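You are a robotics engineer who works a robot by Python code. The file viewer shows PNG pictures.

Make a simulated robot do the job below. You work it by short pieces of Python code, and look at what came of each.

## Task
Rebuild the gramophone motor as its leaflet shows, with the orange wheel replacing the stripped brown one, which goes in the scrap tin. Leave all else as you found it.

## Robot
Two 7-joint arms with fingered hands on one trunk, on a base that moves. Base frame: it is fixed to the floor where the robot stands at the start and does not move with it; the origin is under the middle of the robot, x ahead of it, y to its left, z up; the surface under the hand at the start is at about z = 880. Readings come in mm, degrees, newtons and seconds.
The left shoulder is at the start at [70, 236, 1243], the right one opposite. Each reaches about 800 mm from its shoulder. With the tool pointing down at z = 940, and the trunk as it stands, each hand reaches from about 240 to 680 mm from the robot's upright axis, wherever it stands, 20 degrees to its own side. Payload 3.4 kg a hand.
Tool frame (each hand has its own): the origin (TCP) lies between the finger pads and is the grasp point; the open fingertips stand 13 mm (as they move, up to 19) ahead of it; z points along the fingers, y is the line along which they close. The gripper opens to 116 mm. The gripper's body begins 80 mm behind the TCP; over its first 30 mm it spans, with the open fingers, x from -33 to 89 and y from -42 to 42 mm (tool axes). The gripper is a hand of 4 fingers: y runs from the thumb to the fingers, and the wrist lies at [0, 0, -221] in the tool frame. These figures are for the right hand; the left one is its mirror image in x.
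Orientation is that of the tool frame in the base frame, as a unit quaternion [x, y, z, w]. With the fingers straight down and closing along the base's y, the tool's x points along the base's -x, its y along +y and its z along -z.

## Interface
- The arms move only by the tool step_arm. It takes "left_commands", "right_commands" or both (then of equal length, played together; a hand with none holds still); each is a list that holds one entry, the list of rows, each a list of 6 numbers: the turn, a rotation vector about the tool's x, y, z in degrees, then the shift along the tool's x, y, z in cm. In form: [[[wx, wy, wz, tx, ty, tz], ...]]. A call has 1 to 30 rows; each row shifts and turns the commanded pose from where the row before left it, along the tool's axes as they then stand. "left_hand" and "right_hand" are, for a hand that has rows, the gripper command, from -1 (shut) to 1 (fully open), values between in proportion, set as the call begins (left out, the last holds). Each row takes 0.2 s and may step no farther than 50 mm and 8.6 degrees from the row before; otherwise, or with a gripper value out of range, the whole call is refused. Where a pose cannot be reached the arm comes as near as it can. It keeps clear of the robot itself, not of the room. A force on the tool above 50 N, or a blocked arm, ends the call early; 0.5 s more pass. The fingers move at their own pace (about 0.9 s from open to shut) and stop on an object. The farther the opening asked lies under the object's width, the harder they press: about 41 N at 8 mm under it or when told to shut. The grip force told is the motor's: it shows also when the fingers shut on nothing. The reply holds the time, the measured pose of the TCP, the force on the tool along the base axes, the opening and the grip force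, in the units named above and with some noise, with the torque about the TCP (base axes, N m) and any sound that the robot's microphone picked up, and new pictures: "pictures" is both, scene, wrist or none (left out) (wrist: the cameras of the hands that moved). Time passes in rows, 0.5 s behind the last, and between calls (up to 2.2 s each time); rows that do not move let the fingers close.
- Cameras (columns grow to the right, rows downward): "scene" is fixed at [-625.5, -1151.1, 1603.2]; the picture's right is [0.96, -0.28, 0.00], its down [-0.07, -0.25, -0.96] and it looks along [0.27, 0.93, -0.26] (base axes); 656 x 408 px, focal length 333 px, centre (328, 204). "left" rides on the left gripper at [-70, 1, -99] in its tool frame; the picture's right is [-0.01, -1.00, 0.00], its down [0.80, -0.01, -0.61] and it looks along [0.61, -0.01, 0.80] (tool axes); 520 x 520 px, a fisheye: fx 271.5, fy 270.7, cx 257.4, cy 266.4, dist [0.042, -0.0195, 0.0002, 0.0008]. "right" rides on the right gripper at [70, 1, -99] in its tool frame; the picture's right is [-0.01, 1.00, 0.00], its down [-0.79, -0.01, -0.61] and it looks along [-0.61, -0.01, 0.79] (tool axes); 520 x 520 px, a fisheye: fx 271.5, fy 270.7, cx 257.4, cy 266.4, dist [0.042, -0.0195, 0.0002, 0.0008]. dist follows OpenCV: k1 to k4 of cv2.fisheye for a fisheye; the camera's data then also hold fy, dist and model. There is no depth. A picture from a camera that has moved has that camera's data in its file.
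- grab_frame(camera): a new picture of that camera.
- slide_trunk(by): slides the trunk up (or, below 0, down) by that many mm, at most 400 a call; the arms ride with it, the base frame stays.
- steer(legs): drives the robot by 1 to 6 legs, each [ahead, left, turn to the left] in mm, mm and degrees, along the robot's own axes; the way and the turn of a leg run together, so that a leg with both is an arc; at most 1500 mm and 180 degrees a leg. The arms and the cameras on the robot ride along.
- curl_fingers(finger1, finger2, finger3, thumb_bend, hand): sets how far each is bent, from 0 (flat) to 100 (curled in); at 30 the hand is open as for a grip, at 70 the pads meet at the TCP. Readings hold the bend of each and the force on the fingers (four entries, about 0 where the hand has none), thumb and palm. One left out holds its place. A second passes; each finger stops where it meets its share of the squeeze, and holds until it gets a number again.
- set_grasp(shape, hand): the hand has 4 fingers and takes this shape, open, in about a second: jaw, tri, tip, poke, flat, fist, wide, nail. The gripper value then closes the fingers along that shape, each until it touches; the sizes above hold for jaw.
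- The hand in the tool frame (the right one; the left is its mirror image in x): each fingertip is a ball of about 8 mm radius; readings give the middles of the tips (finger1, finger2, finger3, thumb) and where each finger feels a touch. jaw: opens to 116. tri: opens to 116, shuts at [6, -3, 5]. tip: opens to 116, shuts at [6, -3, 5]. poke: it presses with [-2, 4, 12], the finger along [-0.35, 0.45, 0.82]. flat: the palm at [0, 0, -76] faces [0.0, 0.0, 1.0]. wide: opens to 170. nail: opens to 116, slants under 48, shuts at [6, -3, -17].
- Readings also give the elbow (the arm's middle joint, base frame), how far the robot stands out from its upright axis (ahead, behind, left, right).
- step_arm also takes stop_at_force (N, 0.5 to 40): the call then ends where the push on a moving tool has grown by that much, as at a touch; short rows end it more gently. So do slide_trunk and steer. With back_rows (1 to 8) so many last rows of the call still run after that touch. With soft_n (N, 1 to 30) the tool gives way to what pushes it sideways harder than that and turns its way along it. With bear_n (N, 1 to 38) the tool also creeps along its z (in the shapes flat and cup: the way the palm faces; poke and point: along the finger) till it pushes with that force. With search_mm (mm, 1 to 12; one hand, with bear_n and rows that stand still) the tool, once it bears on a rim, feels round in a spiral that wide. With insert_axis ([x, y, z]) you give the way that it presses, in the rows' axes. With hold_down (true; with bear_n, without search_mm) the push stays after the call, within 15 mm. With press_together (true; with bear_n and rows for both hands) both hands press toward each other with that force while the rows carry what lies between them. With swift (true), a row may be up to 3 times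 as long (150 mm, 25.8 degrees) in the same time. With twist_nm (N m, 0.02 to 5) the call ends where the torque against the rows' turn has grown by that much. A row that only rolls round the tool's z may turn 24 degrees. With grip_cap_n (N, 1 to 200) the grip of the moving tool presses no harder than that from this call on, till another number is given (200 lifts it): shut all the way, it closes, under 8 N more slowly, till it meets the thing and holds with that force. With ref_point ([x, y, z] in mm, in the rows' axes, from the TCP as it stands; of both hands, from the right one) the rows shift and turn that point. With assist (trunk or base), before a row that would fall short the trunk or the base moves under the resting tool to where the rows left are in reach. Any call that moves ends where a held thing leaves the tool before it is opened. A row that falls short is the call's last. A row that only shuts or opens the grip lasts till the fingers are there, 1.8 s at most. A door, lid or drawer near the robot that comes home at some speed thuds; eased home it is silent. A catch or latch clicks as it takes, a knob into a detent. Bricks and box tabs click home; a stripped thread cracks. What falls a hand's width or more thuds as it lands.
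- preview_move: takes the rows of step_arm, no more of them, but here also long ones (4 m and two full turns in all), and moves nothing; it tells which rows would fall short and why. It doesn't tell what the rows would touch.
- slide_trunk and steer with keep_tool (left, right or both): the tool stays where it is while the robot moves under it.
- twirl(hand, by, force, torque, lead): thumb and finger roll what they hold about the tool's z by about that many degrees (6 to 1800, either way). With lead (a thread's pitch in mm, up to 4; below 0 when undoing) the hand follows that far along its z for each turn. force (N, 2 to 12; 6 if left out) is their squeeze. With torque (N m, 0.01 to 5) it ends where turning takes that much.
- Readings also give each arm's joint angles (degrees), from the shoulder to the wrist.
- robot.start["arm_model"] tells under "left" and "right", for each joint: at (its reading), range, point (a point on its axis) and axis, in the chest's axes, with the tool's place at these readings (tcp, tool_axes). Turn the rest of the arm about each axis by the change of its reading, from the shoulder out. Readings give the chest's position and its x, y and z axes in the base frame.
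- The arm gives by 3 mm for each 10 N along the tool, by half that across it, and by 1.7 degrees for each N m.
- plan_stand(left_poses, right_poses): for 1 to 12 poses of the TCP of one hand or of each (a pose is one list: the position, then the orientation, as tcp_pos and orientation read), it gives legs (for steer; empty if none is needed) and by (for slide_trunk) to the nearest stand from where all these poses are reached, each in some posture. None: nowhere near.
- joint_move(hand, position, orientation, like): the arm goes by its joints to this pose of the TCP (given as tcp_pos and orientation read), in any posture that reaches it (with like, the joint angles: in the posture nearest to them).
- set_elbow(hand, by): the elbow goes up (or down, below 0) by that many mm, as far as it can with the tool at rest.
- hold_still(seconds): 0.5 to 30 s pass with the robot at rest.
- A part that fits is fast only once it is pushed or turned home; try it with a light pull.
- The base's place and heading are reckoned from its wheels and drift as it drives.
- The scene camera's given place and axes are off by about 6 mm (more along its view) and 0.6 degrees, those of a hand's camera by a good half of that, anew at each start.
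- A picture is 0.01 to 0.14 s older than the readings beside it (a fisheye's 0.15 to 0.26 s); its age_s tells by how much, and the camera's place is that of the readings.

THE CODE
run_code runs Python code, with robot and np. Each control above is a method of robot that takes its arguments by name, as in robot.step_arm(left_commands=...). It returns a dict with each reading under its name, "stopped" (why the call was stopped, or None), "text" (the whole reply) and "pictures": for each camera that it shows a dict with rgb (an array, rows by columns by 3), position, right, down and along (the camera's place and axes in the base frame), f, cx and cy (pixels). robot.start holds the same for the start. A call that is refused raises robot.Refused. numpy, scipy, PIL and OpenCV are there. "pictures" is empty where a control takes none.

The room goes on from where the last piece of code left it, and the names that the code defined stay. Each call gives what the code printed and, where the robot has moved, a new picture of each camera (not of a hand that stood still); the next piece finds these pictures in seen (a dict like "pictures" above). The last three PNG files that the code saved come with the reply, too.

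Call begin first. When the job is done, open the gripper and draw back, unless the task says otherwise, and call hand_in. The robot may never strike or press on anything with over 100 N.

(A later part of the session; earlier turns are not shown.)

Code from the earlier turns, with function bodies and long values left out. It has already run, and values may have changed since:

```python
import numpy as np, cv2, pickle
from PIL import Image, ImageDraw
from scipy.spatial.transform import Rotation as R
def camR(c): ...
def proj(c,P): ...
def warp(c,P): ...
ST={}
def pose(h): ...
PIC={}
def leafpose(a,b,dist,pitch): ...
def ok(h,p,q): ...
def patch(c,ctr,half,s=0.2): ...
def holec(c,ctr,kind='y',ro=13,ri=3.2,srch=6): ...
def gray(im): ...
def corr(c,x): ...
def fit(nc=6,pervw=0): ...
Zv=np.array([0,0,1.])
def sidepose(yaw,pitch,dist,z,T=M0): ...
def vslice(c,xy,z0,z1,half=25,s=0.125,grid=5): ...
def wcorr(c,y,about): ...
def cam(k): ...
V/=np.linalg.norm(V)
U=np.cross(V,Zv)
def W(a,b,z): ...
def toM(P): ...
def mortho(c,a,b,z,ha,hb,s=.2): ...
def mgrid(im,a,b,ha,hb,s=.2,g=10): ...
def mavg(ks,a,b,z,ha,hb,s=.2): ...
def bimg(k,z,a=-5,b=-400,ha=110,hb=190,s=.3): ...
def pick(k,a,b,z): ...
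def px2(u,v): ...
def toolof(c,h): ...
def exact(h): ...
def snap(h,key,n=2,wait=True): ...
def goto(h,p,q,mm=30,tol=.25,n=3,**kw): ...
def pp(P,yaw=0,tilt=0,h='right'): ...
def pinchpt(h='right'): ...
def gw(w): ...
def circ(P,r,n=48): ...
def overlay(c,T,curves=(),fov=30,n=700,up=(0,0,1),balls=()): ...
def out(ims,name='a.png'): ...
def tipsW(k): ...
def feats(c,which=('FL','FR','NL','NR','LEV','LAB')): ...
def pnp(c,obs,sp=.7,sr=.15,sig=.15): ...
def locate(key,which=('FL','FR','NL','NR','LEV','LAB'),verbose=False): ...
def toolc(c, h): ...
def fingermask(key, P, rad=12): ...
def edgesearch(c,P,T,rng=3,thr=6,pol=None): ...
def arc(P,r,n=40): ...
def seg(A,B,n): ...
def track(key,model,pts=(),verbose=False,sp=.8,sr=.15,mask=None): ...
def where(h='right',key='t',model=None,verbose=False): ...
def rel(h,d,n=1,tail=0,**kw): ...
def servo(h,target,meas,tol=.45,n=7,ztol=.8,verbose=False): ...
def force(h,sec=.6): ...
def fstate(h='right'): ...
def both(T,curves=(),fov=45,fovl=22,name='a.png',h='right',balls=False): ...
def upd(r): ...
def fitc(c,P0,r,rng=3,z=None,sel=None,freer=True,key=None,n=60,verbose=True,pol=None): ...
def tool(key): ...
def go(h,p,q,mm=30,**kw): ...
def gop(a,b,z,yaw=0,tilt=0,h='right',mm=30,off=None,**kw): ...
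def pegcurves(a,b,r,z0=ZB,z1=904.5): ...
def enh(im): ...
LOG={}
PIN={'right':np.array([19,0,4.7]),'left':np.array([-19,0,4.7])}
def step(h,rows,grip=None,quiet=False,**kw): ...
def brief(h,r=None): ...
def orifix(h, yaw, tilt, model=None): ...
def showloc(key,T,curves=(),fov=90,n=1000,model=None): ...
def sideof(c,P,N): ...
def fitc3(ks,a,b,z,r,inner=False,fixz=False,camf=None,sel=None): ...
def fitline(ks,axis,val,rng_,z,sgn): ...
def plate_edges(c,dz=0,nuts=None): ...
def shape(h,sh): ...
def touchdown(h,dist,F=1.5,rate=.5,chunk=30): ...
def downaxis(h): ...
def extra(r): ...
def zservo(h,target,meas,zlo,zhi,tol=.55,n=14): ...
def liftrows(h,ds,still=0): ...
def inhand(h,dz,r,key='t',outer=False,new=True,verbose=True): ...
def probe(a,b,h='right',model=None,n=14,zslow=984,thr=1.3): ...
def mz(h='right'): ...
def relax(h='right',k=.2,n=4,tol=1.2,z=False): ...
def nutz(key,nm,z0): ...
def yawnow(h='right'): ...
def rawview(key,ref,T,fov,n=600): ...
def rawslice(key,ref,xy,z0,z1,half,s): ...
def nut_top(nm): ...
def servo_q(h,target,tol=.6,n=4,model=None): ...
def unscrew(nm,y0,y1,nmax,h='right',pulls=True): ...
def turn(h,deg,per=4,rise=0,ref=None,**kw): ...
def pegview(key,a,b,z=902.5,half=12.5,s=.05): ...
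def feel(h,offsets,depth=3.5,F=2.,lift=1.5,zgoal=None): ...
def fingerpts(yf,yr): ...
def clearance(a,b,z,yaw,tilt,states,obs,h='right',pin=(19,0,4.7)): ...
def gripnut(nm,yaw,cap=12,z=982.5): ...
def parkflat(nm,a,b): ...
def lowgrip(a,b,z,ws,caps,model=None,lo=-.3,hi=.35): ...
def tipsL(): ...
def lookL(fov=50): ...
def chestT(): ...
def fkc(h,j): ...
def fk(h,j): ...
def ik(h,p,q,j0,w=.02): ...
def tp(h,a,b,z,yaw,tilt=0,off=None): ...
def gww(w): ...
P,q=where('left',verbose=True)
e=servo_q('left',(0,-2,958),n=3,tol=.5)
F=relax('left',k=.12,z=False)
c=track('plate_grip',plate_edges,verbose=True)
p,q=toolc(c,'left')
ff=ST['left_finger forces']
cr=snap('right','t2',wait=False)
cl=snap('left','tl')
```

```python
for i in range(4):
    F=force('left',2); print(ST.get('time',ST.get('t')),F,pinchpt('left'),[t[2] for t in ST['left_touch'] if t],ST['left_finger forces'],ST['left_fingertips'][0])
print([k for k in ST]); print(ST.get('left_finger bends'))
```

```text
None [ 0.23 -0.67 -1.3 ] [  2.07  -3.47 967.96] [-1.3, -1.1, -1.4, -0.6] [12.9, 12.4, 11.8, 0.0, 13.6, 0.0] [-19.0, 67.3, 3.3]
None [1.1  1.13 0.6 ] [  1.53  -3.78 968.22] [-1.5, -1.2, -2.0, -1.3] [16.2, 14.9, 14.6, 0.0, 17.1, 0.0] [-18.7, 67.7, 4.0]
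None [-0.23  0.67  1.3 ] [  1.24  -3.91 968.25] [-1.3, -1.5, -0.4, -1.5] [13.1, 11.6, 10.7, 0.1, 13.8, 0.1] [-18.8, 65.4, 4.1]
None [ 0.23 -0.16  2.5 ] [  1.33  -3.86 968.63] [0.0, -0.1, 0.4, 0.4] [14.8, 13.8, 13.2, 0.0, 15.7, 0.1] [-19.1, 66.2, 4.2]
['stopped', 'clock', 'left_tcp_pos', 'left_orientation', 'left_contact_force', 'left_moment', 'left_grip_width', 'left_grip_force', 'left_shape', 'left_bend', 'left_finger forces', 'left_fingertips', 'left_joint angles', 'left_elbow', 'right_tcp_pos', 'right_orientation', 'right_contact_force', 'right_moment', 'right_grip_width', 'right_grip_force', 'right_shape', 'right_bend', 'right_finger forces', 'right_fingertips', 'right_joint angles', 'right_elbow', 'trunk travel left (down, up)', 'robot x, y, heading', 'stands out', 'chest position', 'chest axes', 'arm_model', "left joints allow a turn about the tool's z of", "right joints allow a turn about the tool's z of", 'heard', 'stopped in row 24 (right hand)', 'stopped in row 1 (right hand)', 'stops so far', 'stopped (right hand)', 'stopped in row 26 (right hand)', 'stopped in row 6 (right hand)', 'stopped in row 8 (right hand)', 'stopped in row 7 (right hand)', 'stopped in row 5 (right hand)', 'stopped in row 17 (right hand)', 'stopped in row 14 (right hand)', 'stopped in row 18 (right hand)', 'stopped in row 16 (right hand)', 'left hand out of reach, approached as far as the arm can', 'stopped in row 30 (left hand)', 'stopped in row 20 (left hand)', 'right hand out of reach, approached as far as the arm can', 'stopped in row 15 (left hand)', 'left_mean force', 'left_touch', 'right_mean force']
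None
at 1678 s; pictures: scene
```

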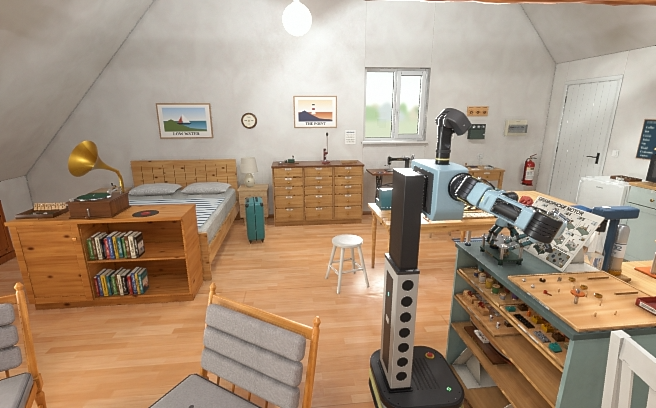

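```python
step('left',[[0]*6]*2,grip=gww(136),quiet=True)
P,q=where('left',verbose=True)
gop(0,-2,1010,-90,0,h='left',mm=10); gop(0,-60,1050,-90,0,h='left',mm=15)
shape('left','jaw'); PIN['left']=np.array([0,0,4.])
ims=[]; FS={}
for bd in(0,15,40,45,57):
    upd(robot.curl_fingers(finger1=bd,finger2=bd,finger3=bd,thumb_bend=bd,hand='left')); upd(robot.hold_still(seconds=.6))
    print(bd,ST['left_bend'],ST['left_grip_width'],ST['left_fingertips'])
    cr=snap('right','curl%d'%bd,1,wait=False); FS[bd]=np.array(ST['left_fingertips'])
    p,q=exact('left'); yy=np.arange(-120,120,.3); zz=np.arange(-100,30,.3)
    P=p+q.apply(np.stack([np.full((len(zz),len(yy)),19.),yy[None,:]+0*zz[:,None],zz[:,None]+0*yy[None,:]],-1).reshape(-1,3)).reshape(len(zz),len(yy),3)
    im=Image.fromarray(warp(cr,P)); D=ImageDraw.Draw(im)
    for y in range(-120,121,20):
        for z in range(-100,30,20):
            u,v=(y+120)/.3,(z+100)/.3; D.line([u-3,v,u+3,v],fill=(255,0,0)); D.line([u,v-3,u,v+3],fill=(255,0,0))
    D.text((5,5),'bend %d'%bd,fill=(255,0,0)); ims.append(np.array(im))
Image.fromarray(np.vstack([np.hstack(ims[:2]),np.hstack(ims[2:4]),np.hstack([ims[4],ims[4]*0])])).save('a.png')
```

```text
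track t [ 0.14  0.02  0.15 -0.91  1.84 -0.68] n 148 inl 129 med 0.21
0 [0.0, 0.0, 1.0, 0.0] 169.2 [[-19.2, 92.2, -10.5], [18.7, 92.8, -11.3], [19.1, -90.8, -11.0], [-19.4, -91.7, -11.5]]
15 [15.0, 15.0, 15.0, 15.0] 144.5 [[-18.6, 80.2, -2.3], [19.5, 79.8, -1.8], [19.3, -79.9, -2.1], [-18.9, -79.8, -1.8]]
40 [37.0, 39.0, 38.0, 40.0] 93.6 [[-19.5, 57.0, 5.0], [19.1, 53.5, 4.5], [18.5, -53.7, 4.4], [-18.9, -52.0, 4.8]]
45 [45.0, 45.0, 45.0, 45.0] 74.2 [[-19.3, 45.1, 5.1], [18.7, 44.6, 3.8], [19.1, -45.0, 4.1], [-19.1, -44.8, 5.2]]
57 [56.0, 56.0, 56.0, 56.0] 41.8 [[-18.7, 27.6, 4.8], [19.0, 29.4, 4.8], [19.8, -29.1, 5.2], [-19.1, -27.8, 5.6]]
at 1693 s; pictures: scene, left, a.png
```

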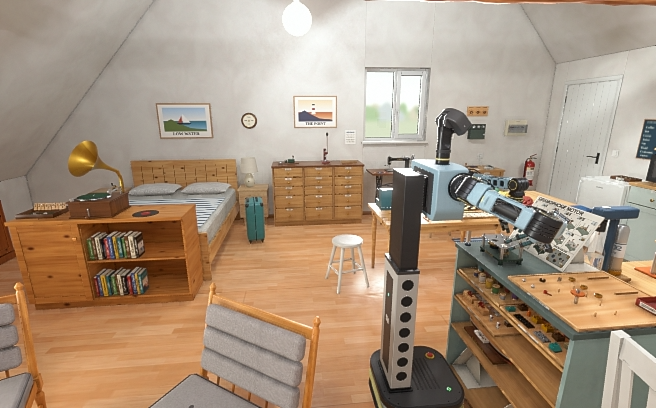

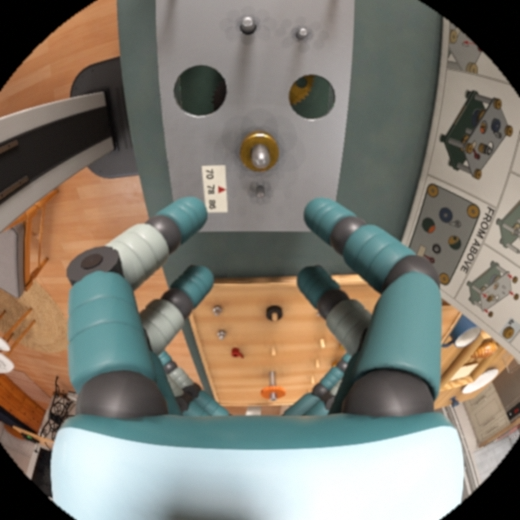

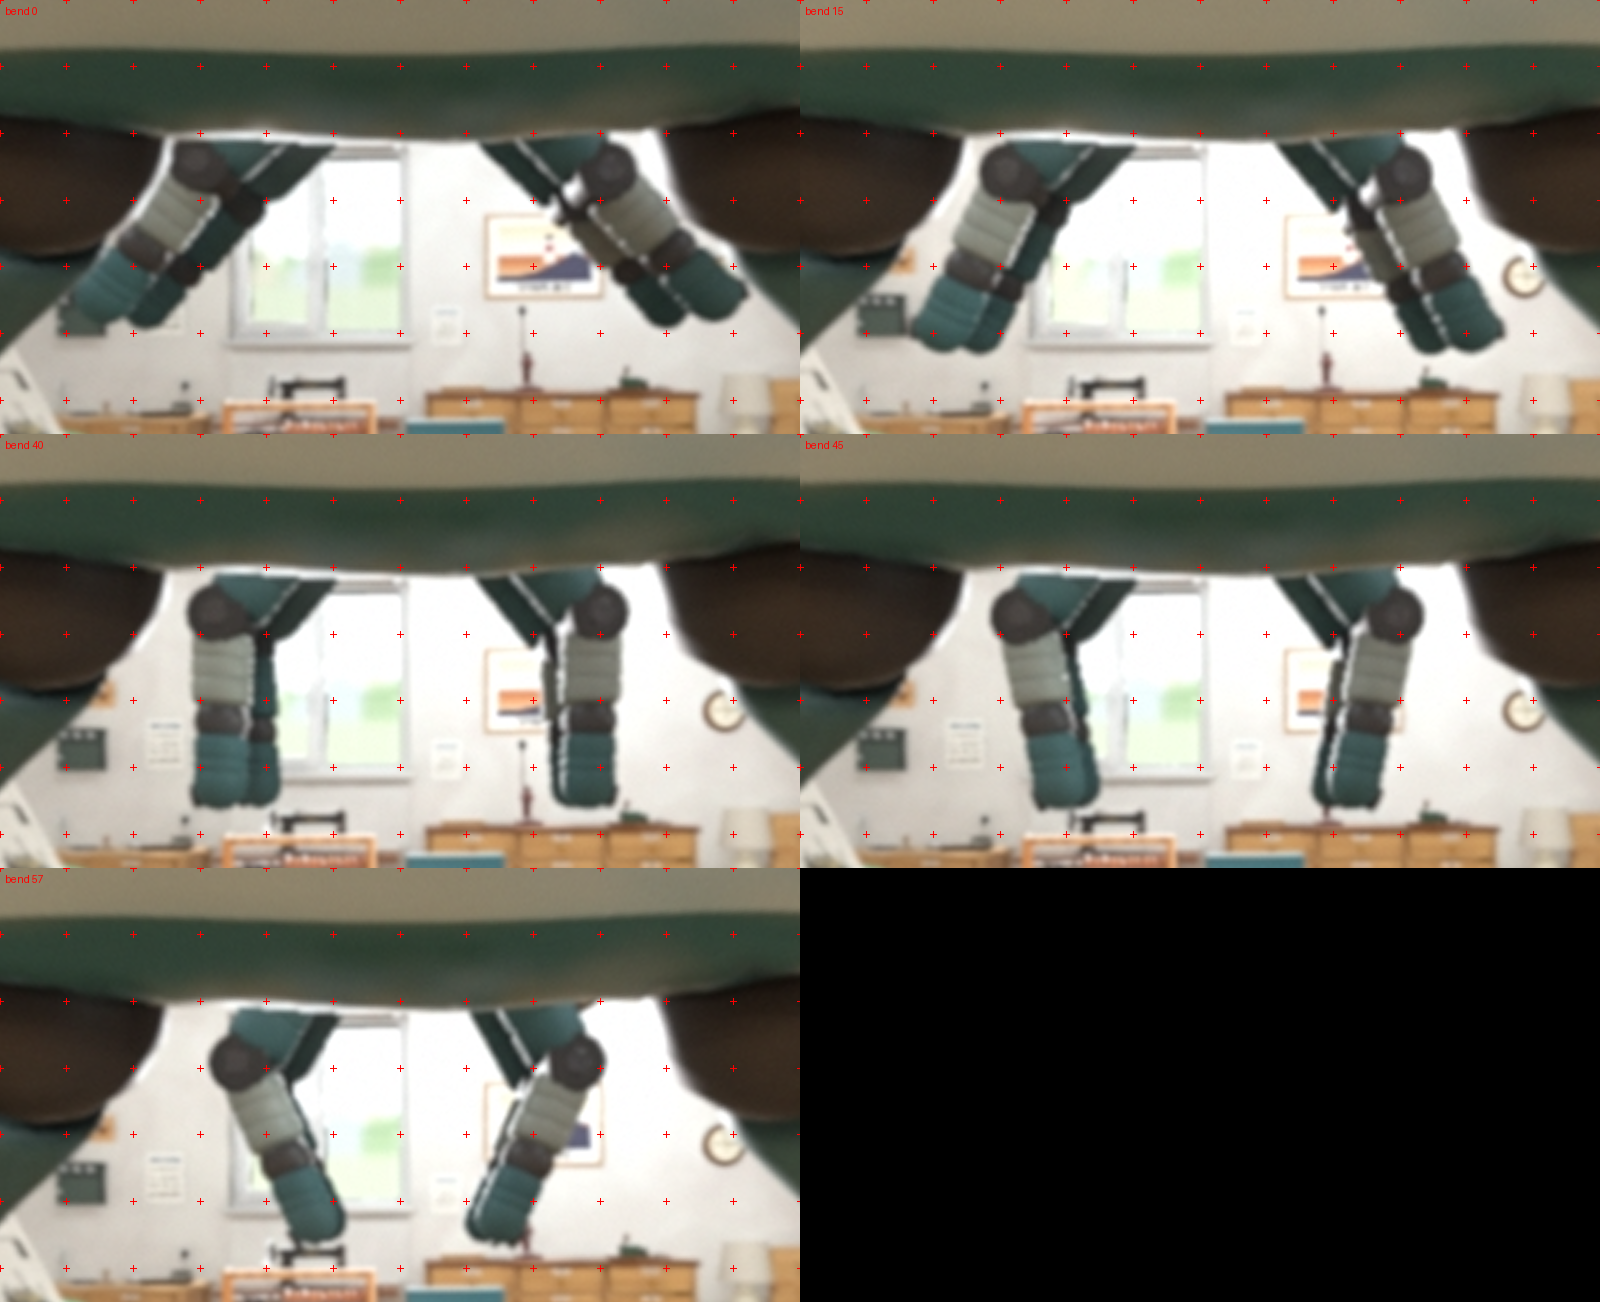

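```python
def force(h,sec=.6):
    upd(robot.hold_still(seconds=sec)); F=np.array(ST.get(h+'_mean force',ST[h+'_contact_force']),float); return np.array([F@U,F@V,F[2]]).round(2)
def curl(h,f1=None,f2=None,f3=None,th=None):
    kw={k:float(v) for k,v in dict(finger1=f1,finger2=f2,finger3=f3,thumb_bend=th).items() if v is not None}
    r=upd(robot.curl_fingers(hand=h,**kw)); 
    if r['stopped']: print('STOP',r['stopped'])
    return r
shape('left','wide'); PIN['left']=np.array([-19,0,4.7])
gop(0,150,1060,-90,10,h='left',mm=25)
p,q=tp('left',-25,175,1000,-80,55)
if ok('left',p,q): go('left',p,q,mm=15)
print(ST['left_joint angles'])
shape('right','jaw'); PIN['right']=np.array([0,0,4.7])
step('right',[[0]*6],quiet=True,grip_cap_n=12)
gop(-10,-150,1060,88,10,mm=20); gop(-20.7,-9.1,1030,83,0,mm=20)
curl('right',41,38,40,0); upd(robot.hold_still(seconds=.8)); print(ST['right_bend'],ST['right_fingertips'],ST['right_joint angles'])
print(orifix('right',83,0)); P,q=where('right',verbose=True); print(P)
cl=snap('left','tl',wait=False); out([showloc('t',W(0,-10,973),fov=100,n=800),overlay(cl,W(0,0,975),(),60,800)])
```

```text
[-6.7, 51.5, 1.0, 108.2, 103.2, -75.0, -162.5]
[38.0, 38.0, 39.0, 0.0] [[19.5, 54.5, 5.4], [-19.4, 53.5, 3.9], [-18.3, -53.2, 3.6], [18.9, -92.1, -12.2]] [79.4, 10.3, -87.5, 92.9, -100.1, 90.9, 90.4]
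[0.31 0.07 0.25]
track t [-0.   -0.08  0.17  0.35  0.98  1.23] n 164 inl 164 med 0.12
[ -22.3    -8.22 1030.37]
at 1708 s; pictures: scene, right, left, a.png
```

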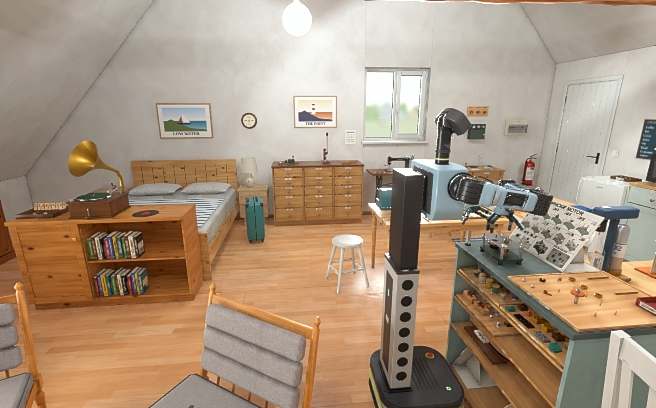

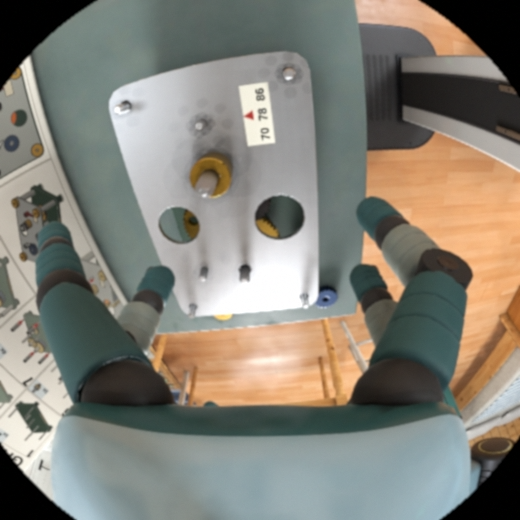

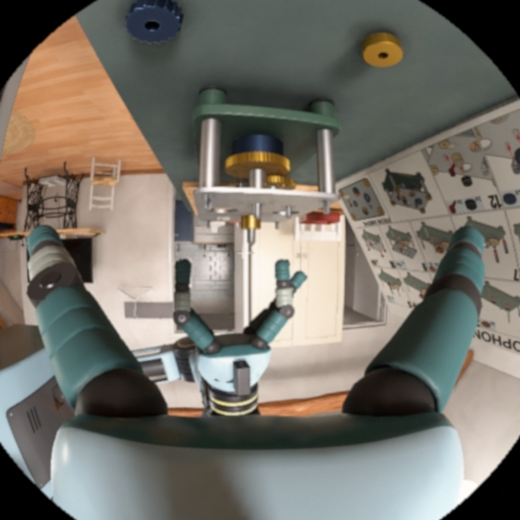

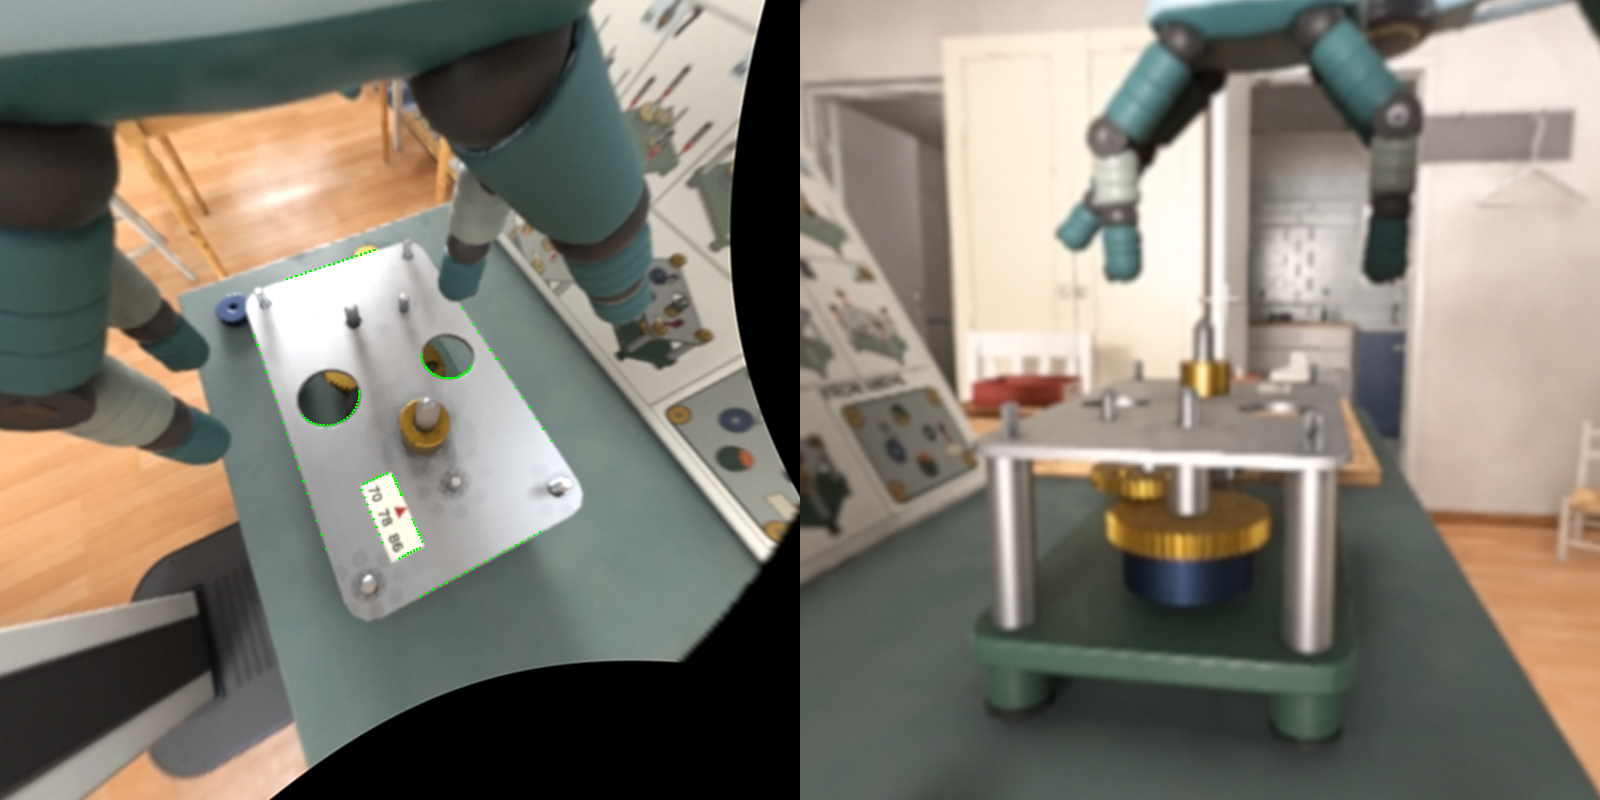

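```python
PG=(-20.7,-9.1)
gop(*PG,995,83,0,mm=12); e=servo_q('right',(*PG,985),n=2,tol=.6); print(e,orifix('right',83,0))
r=rel('right',(0,0,-19),10,stop_at_force=2)
if not r['stopped']:
    e=servo_q('right',(*PG,963.5),n=3,tol=.6); print(e,force('right'))
fstate(); P,q=where('right',verbose=True); print(P)
cl=snap('left','tl',wait=False); out([showloc('t',W(0,-10,973),fov=110,n=800),overlay(cl,W(0,0,975),(),50,800)])
```

```text
[-0.59 -0.49  0.93] [-0.1  -0.11  0.24]
[-0.39 -0.24 -0.35] [ 0.03 -0.09 -0.18]
  w 128.9 g 0.2 ff [0.1, 0.1, 0.0, 0.0, 0.0, 0.1] tips [[19.2, 50.3, 4.8], [-19.4, 53.5, 3.9], [-19.1, -51.9, 3.6], [18.9, -92.1, -12.2]] {}
track t [-0.33  0.06  0.15  0.11  0.77  0.21] n 153 inl 133 med 0.18
[-20.27  -8.89 963.84]
at 1718 s; pictures: scene, right, a.png
```

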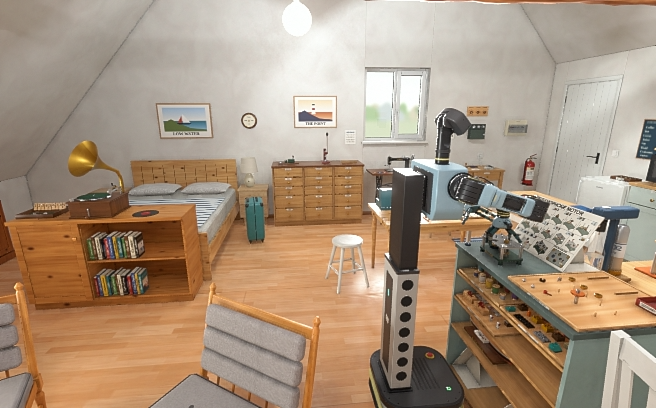

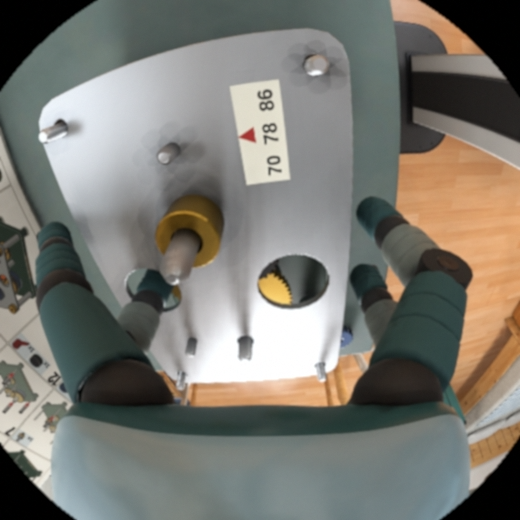

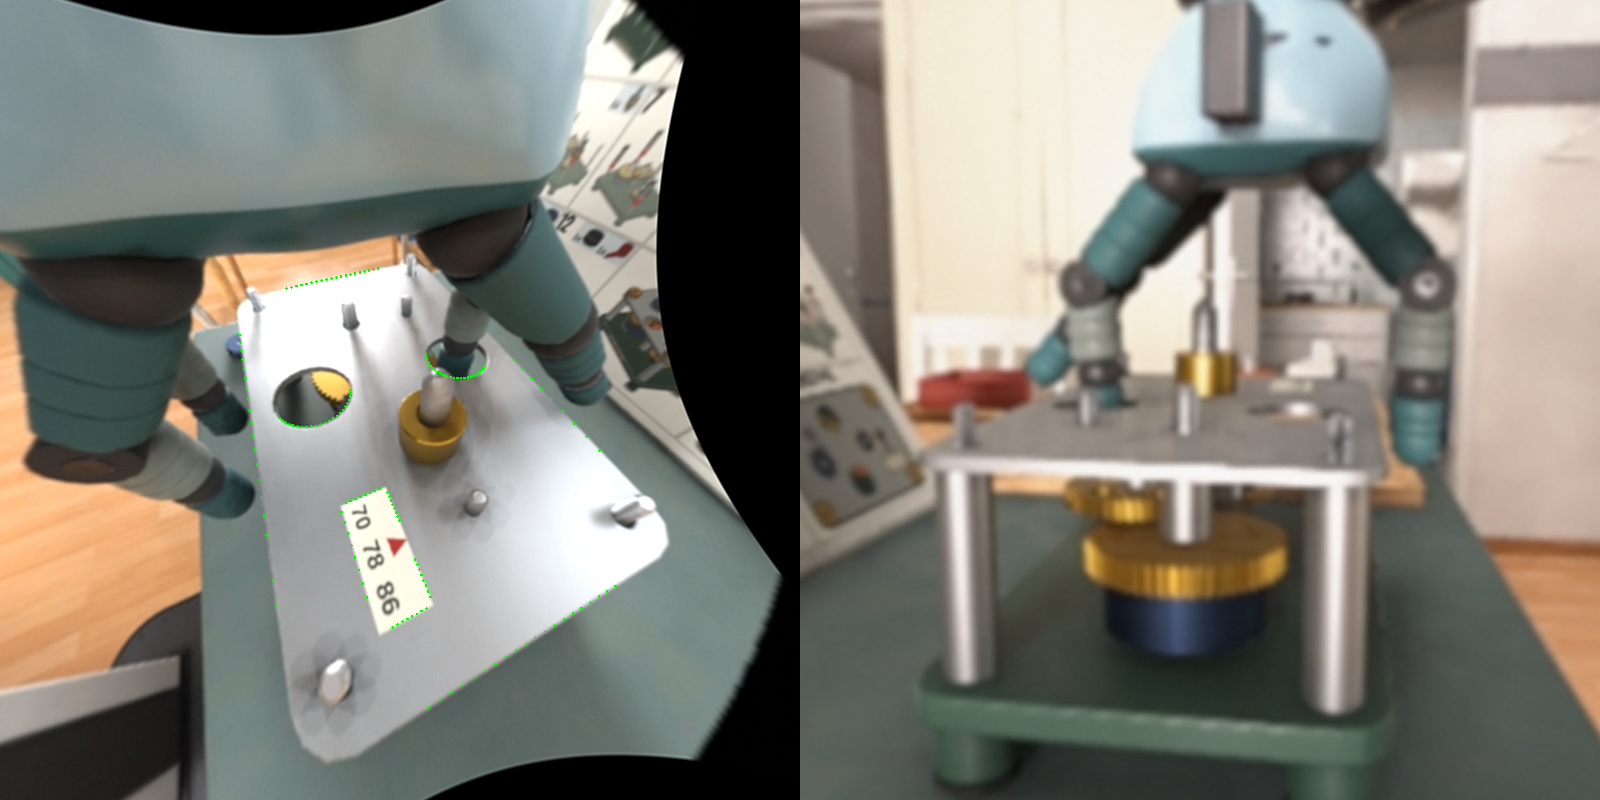

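```python
curl('right',45,42,44); print(ST['right_bend'],force('right')); fstate()
curl('right',47.5,45,49); print(ST['right_bend'],force('right')); fstate()
P,q=where('right',verbose=True); print(P,ST['right_moment'])
```

```text
[45.0, 41.0, 43.0, 0.0] [ 0.04  0.17 -0.39]
  w 123.0 g 0.6 ff [0.1, 0.2, 0.2, 0.1, 0.0, 0.1] tips [[19.3, 46.1, 4.1], [-19.2, 49.4, 4.5], [-19.0, -46.9, 4.4], [18.9, -92.1, -12.2]] {}
[47.0, 44.0, 44.0, 0.0] [-2.54  1.59 -0.01]
  w 119.8 g 6.5 ff [3.3, 4.3, 5.2, 0.1, 0.0, 0.0] tips [[18.8, 41.0, 5.5], [-18.5, 47.5, 3.9], [-18.7, -46.1, 4.0], [18.9, -92.1, -12.2]] {'right_touch': [[17.7, 35.6, 0.4], [-19.2, 40.9, -0.1], [-18.2, -41.0, 0.1], None]}
track t [-0.35  0.09  0.   -1.01  0.93  0.14] n 143 inl 128 med 0.19
[-21.66  -9.11 963.42] [0.0, 0.0, -0.02]
at 1722 s; pictures: scene, right
```

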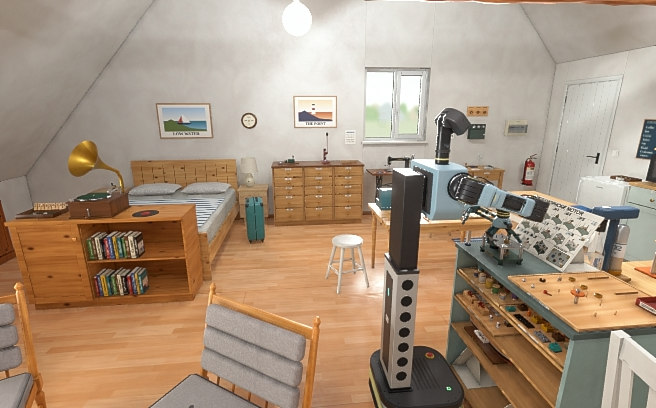

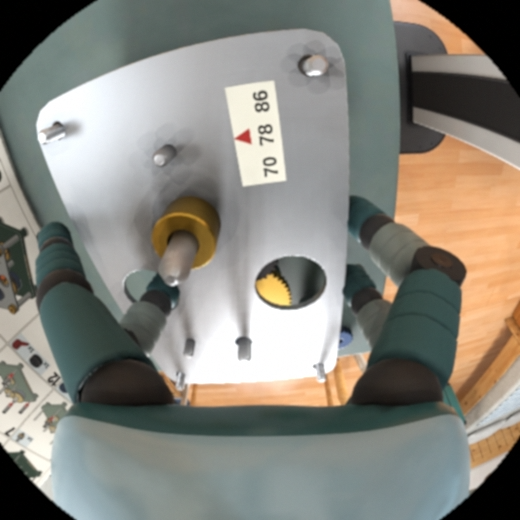

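```python
step('right',[[0]*6],quiet=True,grip_cap_n=28); fstate()
curl('right',48,46,52); print(ST['right_bend'],force('right')); fstate()
F=relax('right',k=.15,tol=.8); print(F); fstate()
P,q=where('right',verbose=True); print(P,ST['right_moment'])
```

```text
w 120.3 g 7.2 ff [2.1, 6.1, 5.9, 0.0, 0.0, 0.0] tips [[18.9, 41.8, 3.9], [-18.8, 46.4, 5.1], [-18.7, -46.1, 4.0], [18.9, -92.1, -12.2]] {'right_touch': [[17.4, 35.6, -0.2], [-19.1, 41.1, 0.7], [-18.3, -40.8, -0.3], None]}
[48.0, 44.0, 44.0, 0.0] [-3.51  1.56  0.01]
  w 118.6 g 11.3 ff [6.0, 6.9, 9.3, 0.0, 0.1, 0.0] tips [[19.2, 39.6, 5.8], [-18.3, 45.5, 3.9], [-18.4, -45.8, 4.8], [18.9, -92.1, -12.2]] {'right_touch': [[18.1, 35.3, 0.1], [-19.2, 41.2, -0.5], [-18.0, -40.9, -0.4], None]}
[-1.2   0.43 -0.26]
  w 118.0 g 10.5 ff [5.0, 6.3, 10.0, 0.1, 0.0, 0.0] tips [[19.2, 39.6, 5.8], [-18.7, 45.3, 3.4], [-18.3, -47.1, 4.2], [18.9, -92.1, -12.2]] {'right_touch': [[17.5, 35.4, -0.1], [-18.3, 39.9, -0.6], [-17.6, -42.7, 0.7], None]}
track t [-0.41 -0.21  0.03 -0.63  1.18 -0.12] n 141 inl 121 med 0.18
[-22.98  -8.89 963.45] [-0.03, 0.03, -0.04]
at 1728 s; pictures: scene
```

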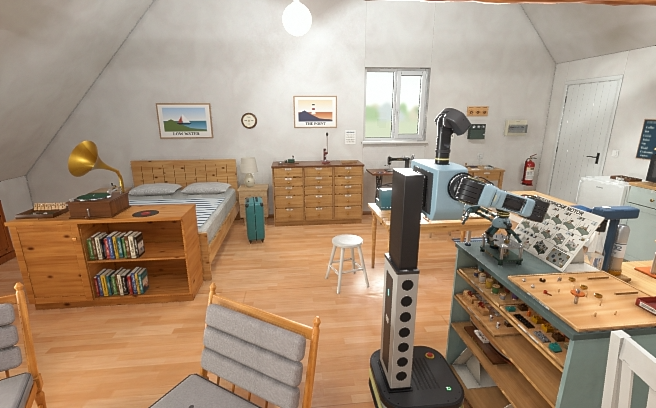

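```python
def tz(h='right'): return [t[2] for t in (ST.get(h+'_touch') or []) if t]
snap('left','plate_seated_L',2)
for i in range(4):
    rel('right',(-.2 if i==0 else 0,0,1.5),1); print(force('right',.5),ST['right_moment'],pinchpt(),tz(),ST['right_finger forces'])
    if ST['right_contact_force'][2]<-12: break
cl=snap('left','tl',wait=False); cr=snap('right','t',1,wait=False)
out([overlay(cr,W(0,-10,973),(),110,800),overlay(cl,W(0,0,975),(),40,800)])
```

```text
[-1.1   1.75 -0.77] [0.0, 0.05, -0.02] [-23.77  -9.27 966.05] [-1.1, -1.6, 1.4] [4.7, 6.1, 10.0, 0.0, 0.0, 0.0]
[-2.39  2.5  -3.44] [0.0, 0.0, -0.02] [-23.57  -8.85 967.14] [-1.9, -0.4, 0.8] [5.3, 6.7, 9.8, 0.1, 0.0, 0.0]
[-2.38  3.1  -4.11] [0.0, 0.05, -0.01] [-23.59  -8.85 967.54] [-1.5, -1.3, 1.0] [5.4, 6.5, 9.7, 0.0, 0.0, 0.0]
[-1.42  2.45 -3.52] [-0.01, 0.04, -0.01] [-23.63  -9.92 967.9 ] [-1.0, -0.9, 1.1] [4.7, 6.1, 10.1, 0.0, 0.0, 0.0]
at 1733 s; pictures: scene, right, a.png
```

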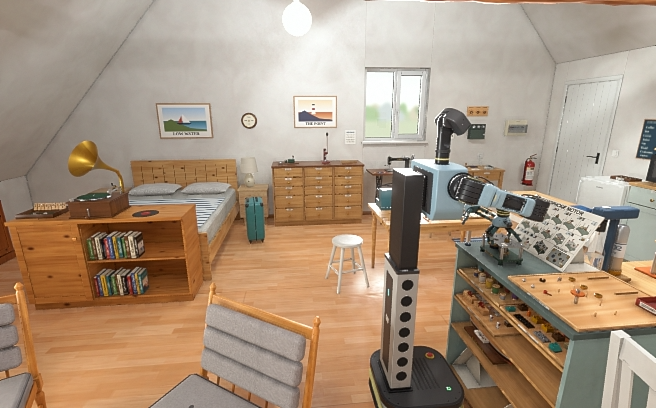

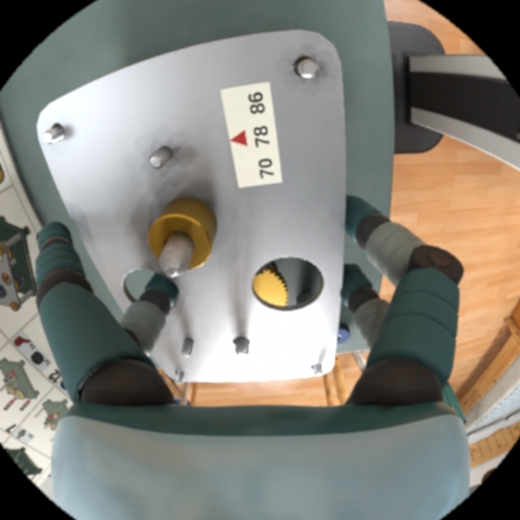

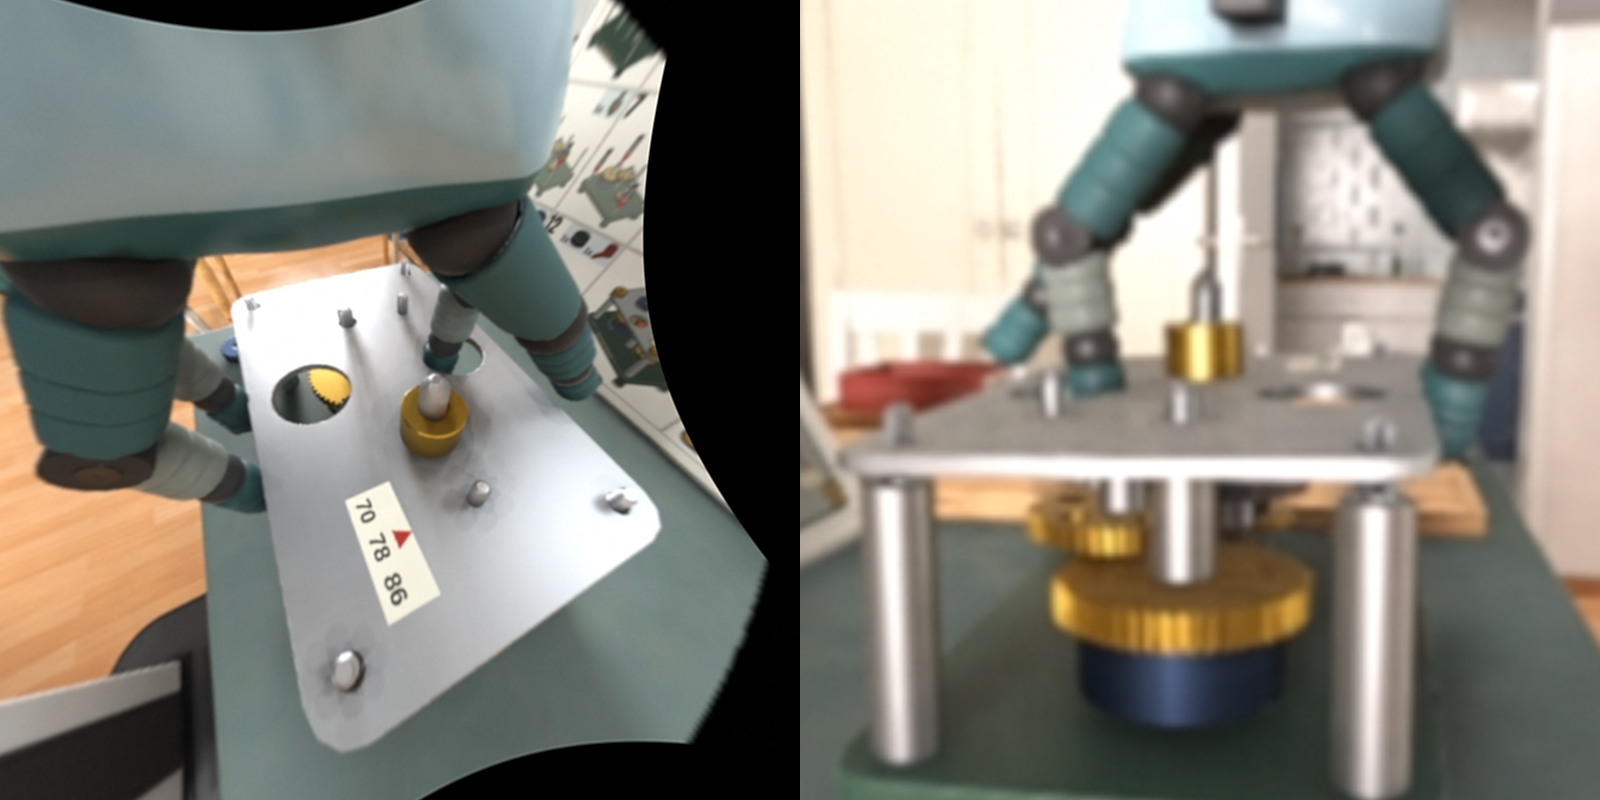

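```python
POSEK=('position','right','down','along')
def fitcam(c0,model,maskf,sp=3,sr=1.5,rngs=(6,3,1.5,1.5)):
    c=c0; y=np.zeros(6)
    for rng in rngs:
        P,T=model(c); m=maskf(c,P); P=P[m];T=T[m]
        e,n,g=edgesearch(c,P,T,rng); P,e,n=P[g],e[g],n[g]; ctr=P.mean(0) if rng==rngs[0] else ctr
        def res(y): return ((proj(wcorr(c0,y,ctr),P)-e)*n).sum(1)/.35
        for it in range(10):
            r_=res(y); J=np.stack([(res(y+np.eye(6)[i]*.01)-r_)/.01 for i in range(6)],1); w=.3/(1+(r_/(1.5 if rng<5 or it>5 else 8))**2)
            Pr=np.diag(1/np.array([sr]*3+[sp]*3)**2); y=y-np.linalg.solve(J.T@(w[:,None]*J)+Pr,J.T@(w*r_)+Pr@y)
        c=wcorr(c0,y,ctr)
    return c,(len(P),int((abs(r_)<1.5).sum()),round(float(np.median(abs(r_)*.35)),2))
def handmask(key):
    k=PIC[key]
    def f(c,P):
        PIC['fake']=dict(c,tcp=toolc(c,k['hand']),tips=k['tips'],hand=k['hand']); return fingermask('fake',P)
    return f
def relpose(cr,cv):
    # rigid motion that takes the seated model to where the thing really is
    Rm=camR(cr).T@camR(cv); return R.from_matrix(Rm), (lambda X:(np.asarray(X)-cv['position'])@Rm.T+cr['position'])
MF=np.array([U,V,Zv])
CV={}
def heldplate(h='right',key='t',verbose=True):
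    cr=snap(h,key,1); c0=dict(cr); c0.update({k:CV[h][k] for k in POSEK})
    cv,st=fitcam(c0,plate_edges,handmask(key)); CV[h]=cv; PIC[key]['loc']=cv
    Rr,f=relpose(cr,cv); ctr=toM(f(W(0,0,973))); rv=MF@np.degrees(Rr.as_rotvec())
    if verbose: print('plate centre',ctr,'rot(a,b,z)',rv,st)
    return ctr,rv
c=cam('t'); CV['right']=wcorr(c,np.array([-.35,0,.1,-2,1,-4]),c['position'])
ctr,rv=heldplate(); ctr,rv=heldplate()
c=CV['right']; P,_=plate_edges(c); out([overlay(c,W(0,-10,973),[P[handmask('t')(c,P)]],110,900)])
```

```text
plate centre [ -0.48  -0.48 976.79] rot(a,b,z) [ 0.04  1.39 -0.  ] (141, 134, 0.14)
plate centre [ -0.46  -0.5  976.88] rot(a,b,z) [ 0.18  1.44 -0.  ] (141, 131, 0.17)
at 1734 s; pictures: scene, a.png
```

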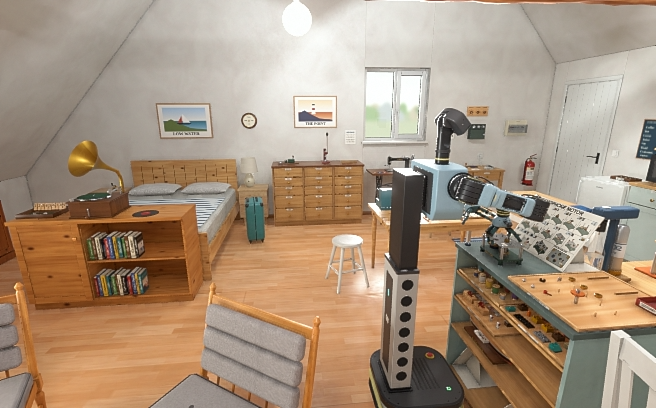

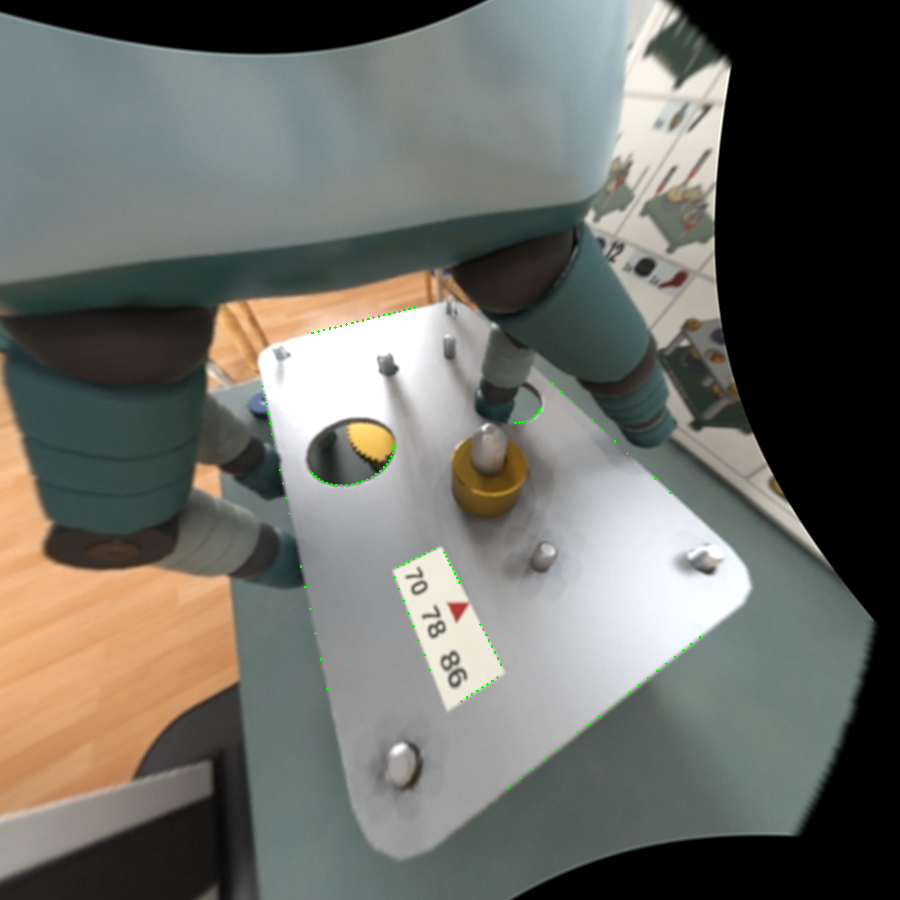

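```python
def rotw(h,rv,about,d=(0,0,0),n=1,**kw):
    p,q=pose(h); w=q.inv().apply(np.asarray(rv,float)@MF)/n; t=q.inv().apply(np.asarray(d,float)@MF)/10/n
    return step(h,[[float(x) for x in np.r_[w,t]]]*n,quiet=True,ref_point=[float(x) for x in q.inv().apply(np.asarray(about)-p)],**kw)
rotw('right',(-.1,-1.3,0),W(*ctr),(-.3,.5,0))
print(relax('right',k=.2,tol=.7)); ctr,rv=heldplate()
for i in range(4):
    r=rel('right',(0,0,3),2,stop_at_force=3); F=relax('right',k=.2,tol=.9,n=3); print(F,tz()); ctr,rv=heldplate()
    if r['stopped'] or F[2]<-6: break
    if np.hypot(rv[0],rv[1])>.5: rotw('right',(-rv[0]*.8,-rv[1]*.8,0),W(3,-31,ctr[2]+6))
cl=snap('left','tl',wait=False)
out([overlay(cam('t'),W(0,-10,985),(),110,800),overlay(cl,W(0,0,975),(),40,800)])
```

```text
[-0.45 -0.09 -2.74]
plate centre [ -1.4    1.08 977.24] rot(a,b,z) [0.63 0.57 0.09] (142, 134, 0.17)
[ 0.43  0.16 -2.84] [-1.0, -1.5, 1.7]
plate centre [  0.52   0.1  981.43] rot(a,b,z) [0.64 0.6  0.06] (146, 135, 0.19)
[-0.02 -0.02 -2.52] [-1.3, -0.4, 0.5]
plate centre [  1.07   0.24 984.68] rot(a,b,z) [0.26 0.14 0.14] (145, 133, 0.2)
[ 0.48  0.08 -2.41] [-1.3, -0.5, 1.1]
plate centre [ -0.06   1.16 987.32] rot(a,b,z) [0.05 0.17 0.11] (145, 133, 0.21)
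[ 0.23 -0.01 -2.42] [-0.7, -1.3, 1.2]
plate centre [  0.96   0.97 991.07] rot(a,b,z) [0.12 0.22 0.13] (145, 129, 0.21)
at 1746 s; pictures: scene, right, a.png
```

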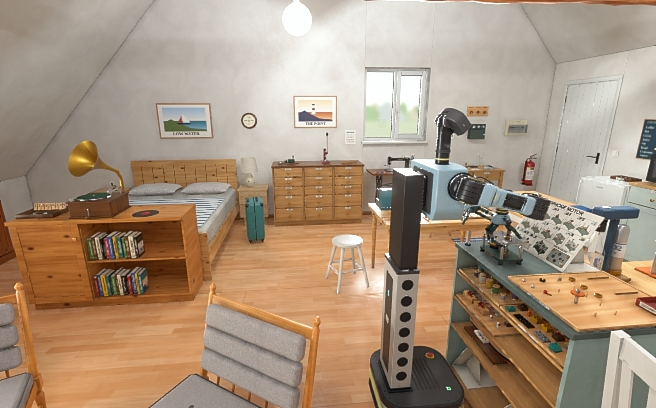

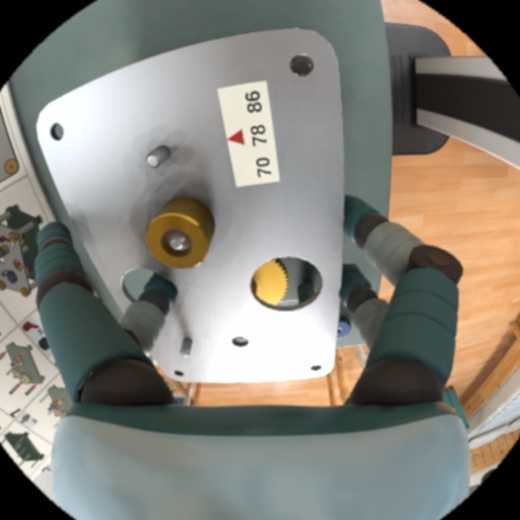

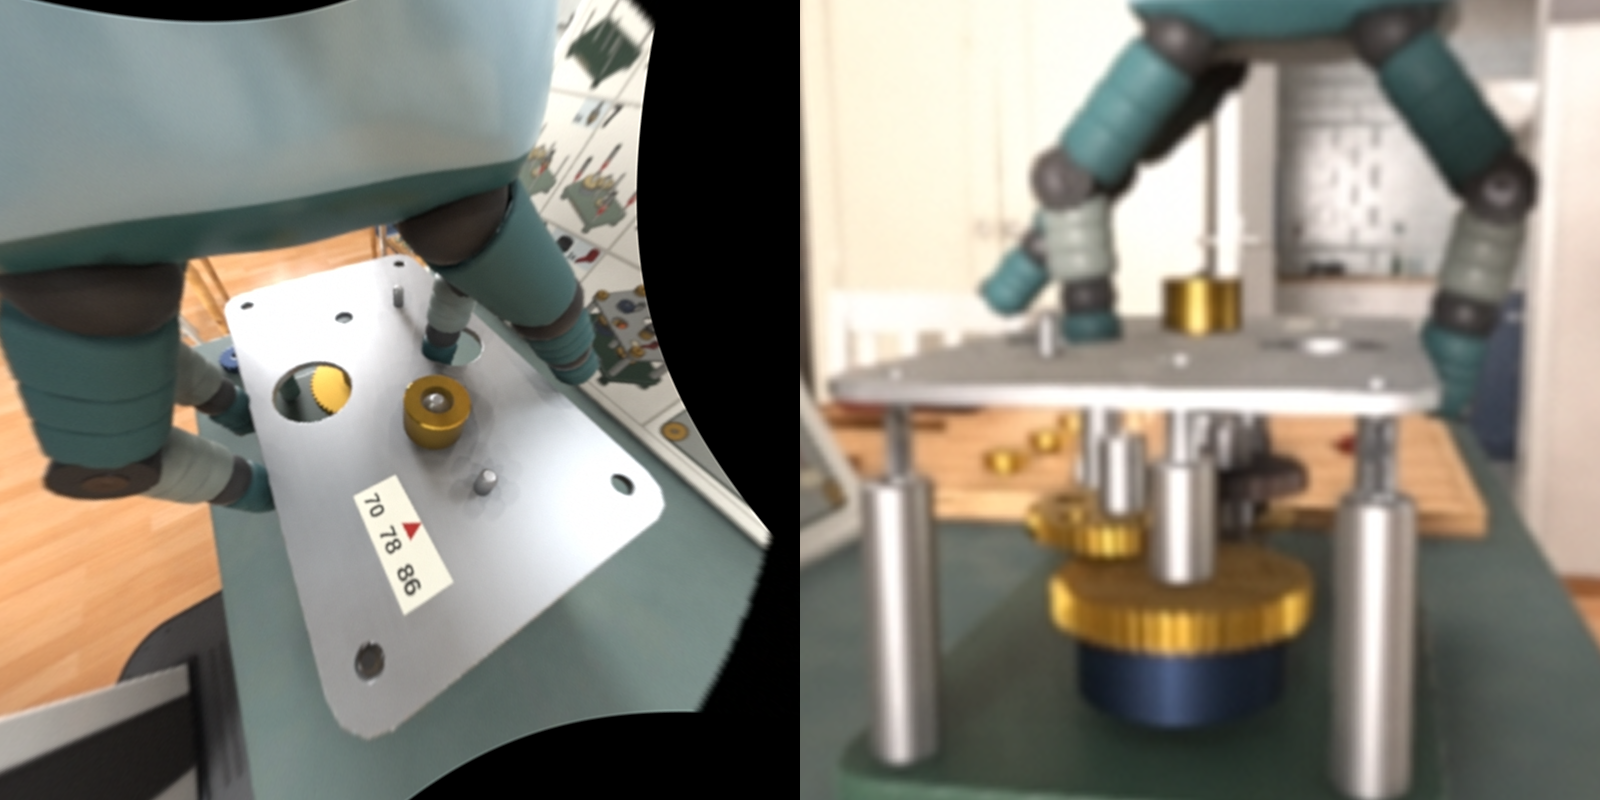

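```python
snap('left','plate_991_L',2,wait=False); LOG['plate_991']=(ctr.copy(),rv.copy(),pinchpt())
for i in range(3):
    r=rel('right',(0,0,8.5),4,stop_at_force=2.5); F=force('right',.5); print(F,tz()); ctr,rv=heldplate()
    if r['stopped']: break
snap('left','plate_1016_L',2,wait=False); LOG['plate_1016']=(ctr.copy(),rv.copy(),pinchpt())
out([overlay(cam('t'),W(0,-10,1010),(),110,800),overlay(cam('plate_1016_L'),W(0,0,985),(),40,800)])
```

```text
[-0.02 -0.19 -2.64] [-0.9, -0.8, 1.5]
plate centre [  0.5    0.85 998.54] rot(a,b,z) [0.09 0.17 0.11] (147, 136, 0.2)
[ 0.22 -0.23 -2.56] [-1.2, -0.9, 1.4]
plate centre [   0.05    2.56 1008.17] rot(a,b,z) [0.01 0.29 0.16] (148, 133, 0.2)
[ 0.1   0.32 -2.44] [-1.1, -0.9, 0.0]
plate centre [   2.2     1.79 1015.99] rot(a,b,z) [0.05 0.16 0.09] (138, 121, 0.23)
at 1752 s; pictures: scene, right, a.png
```

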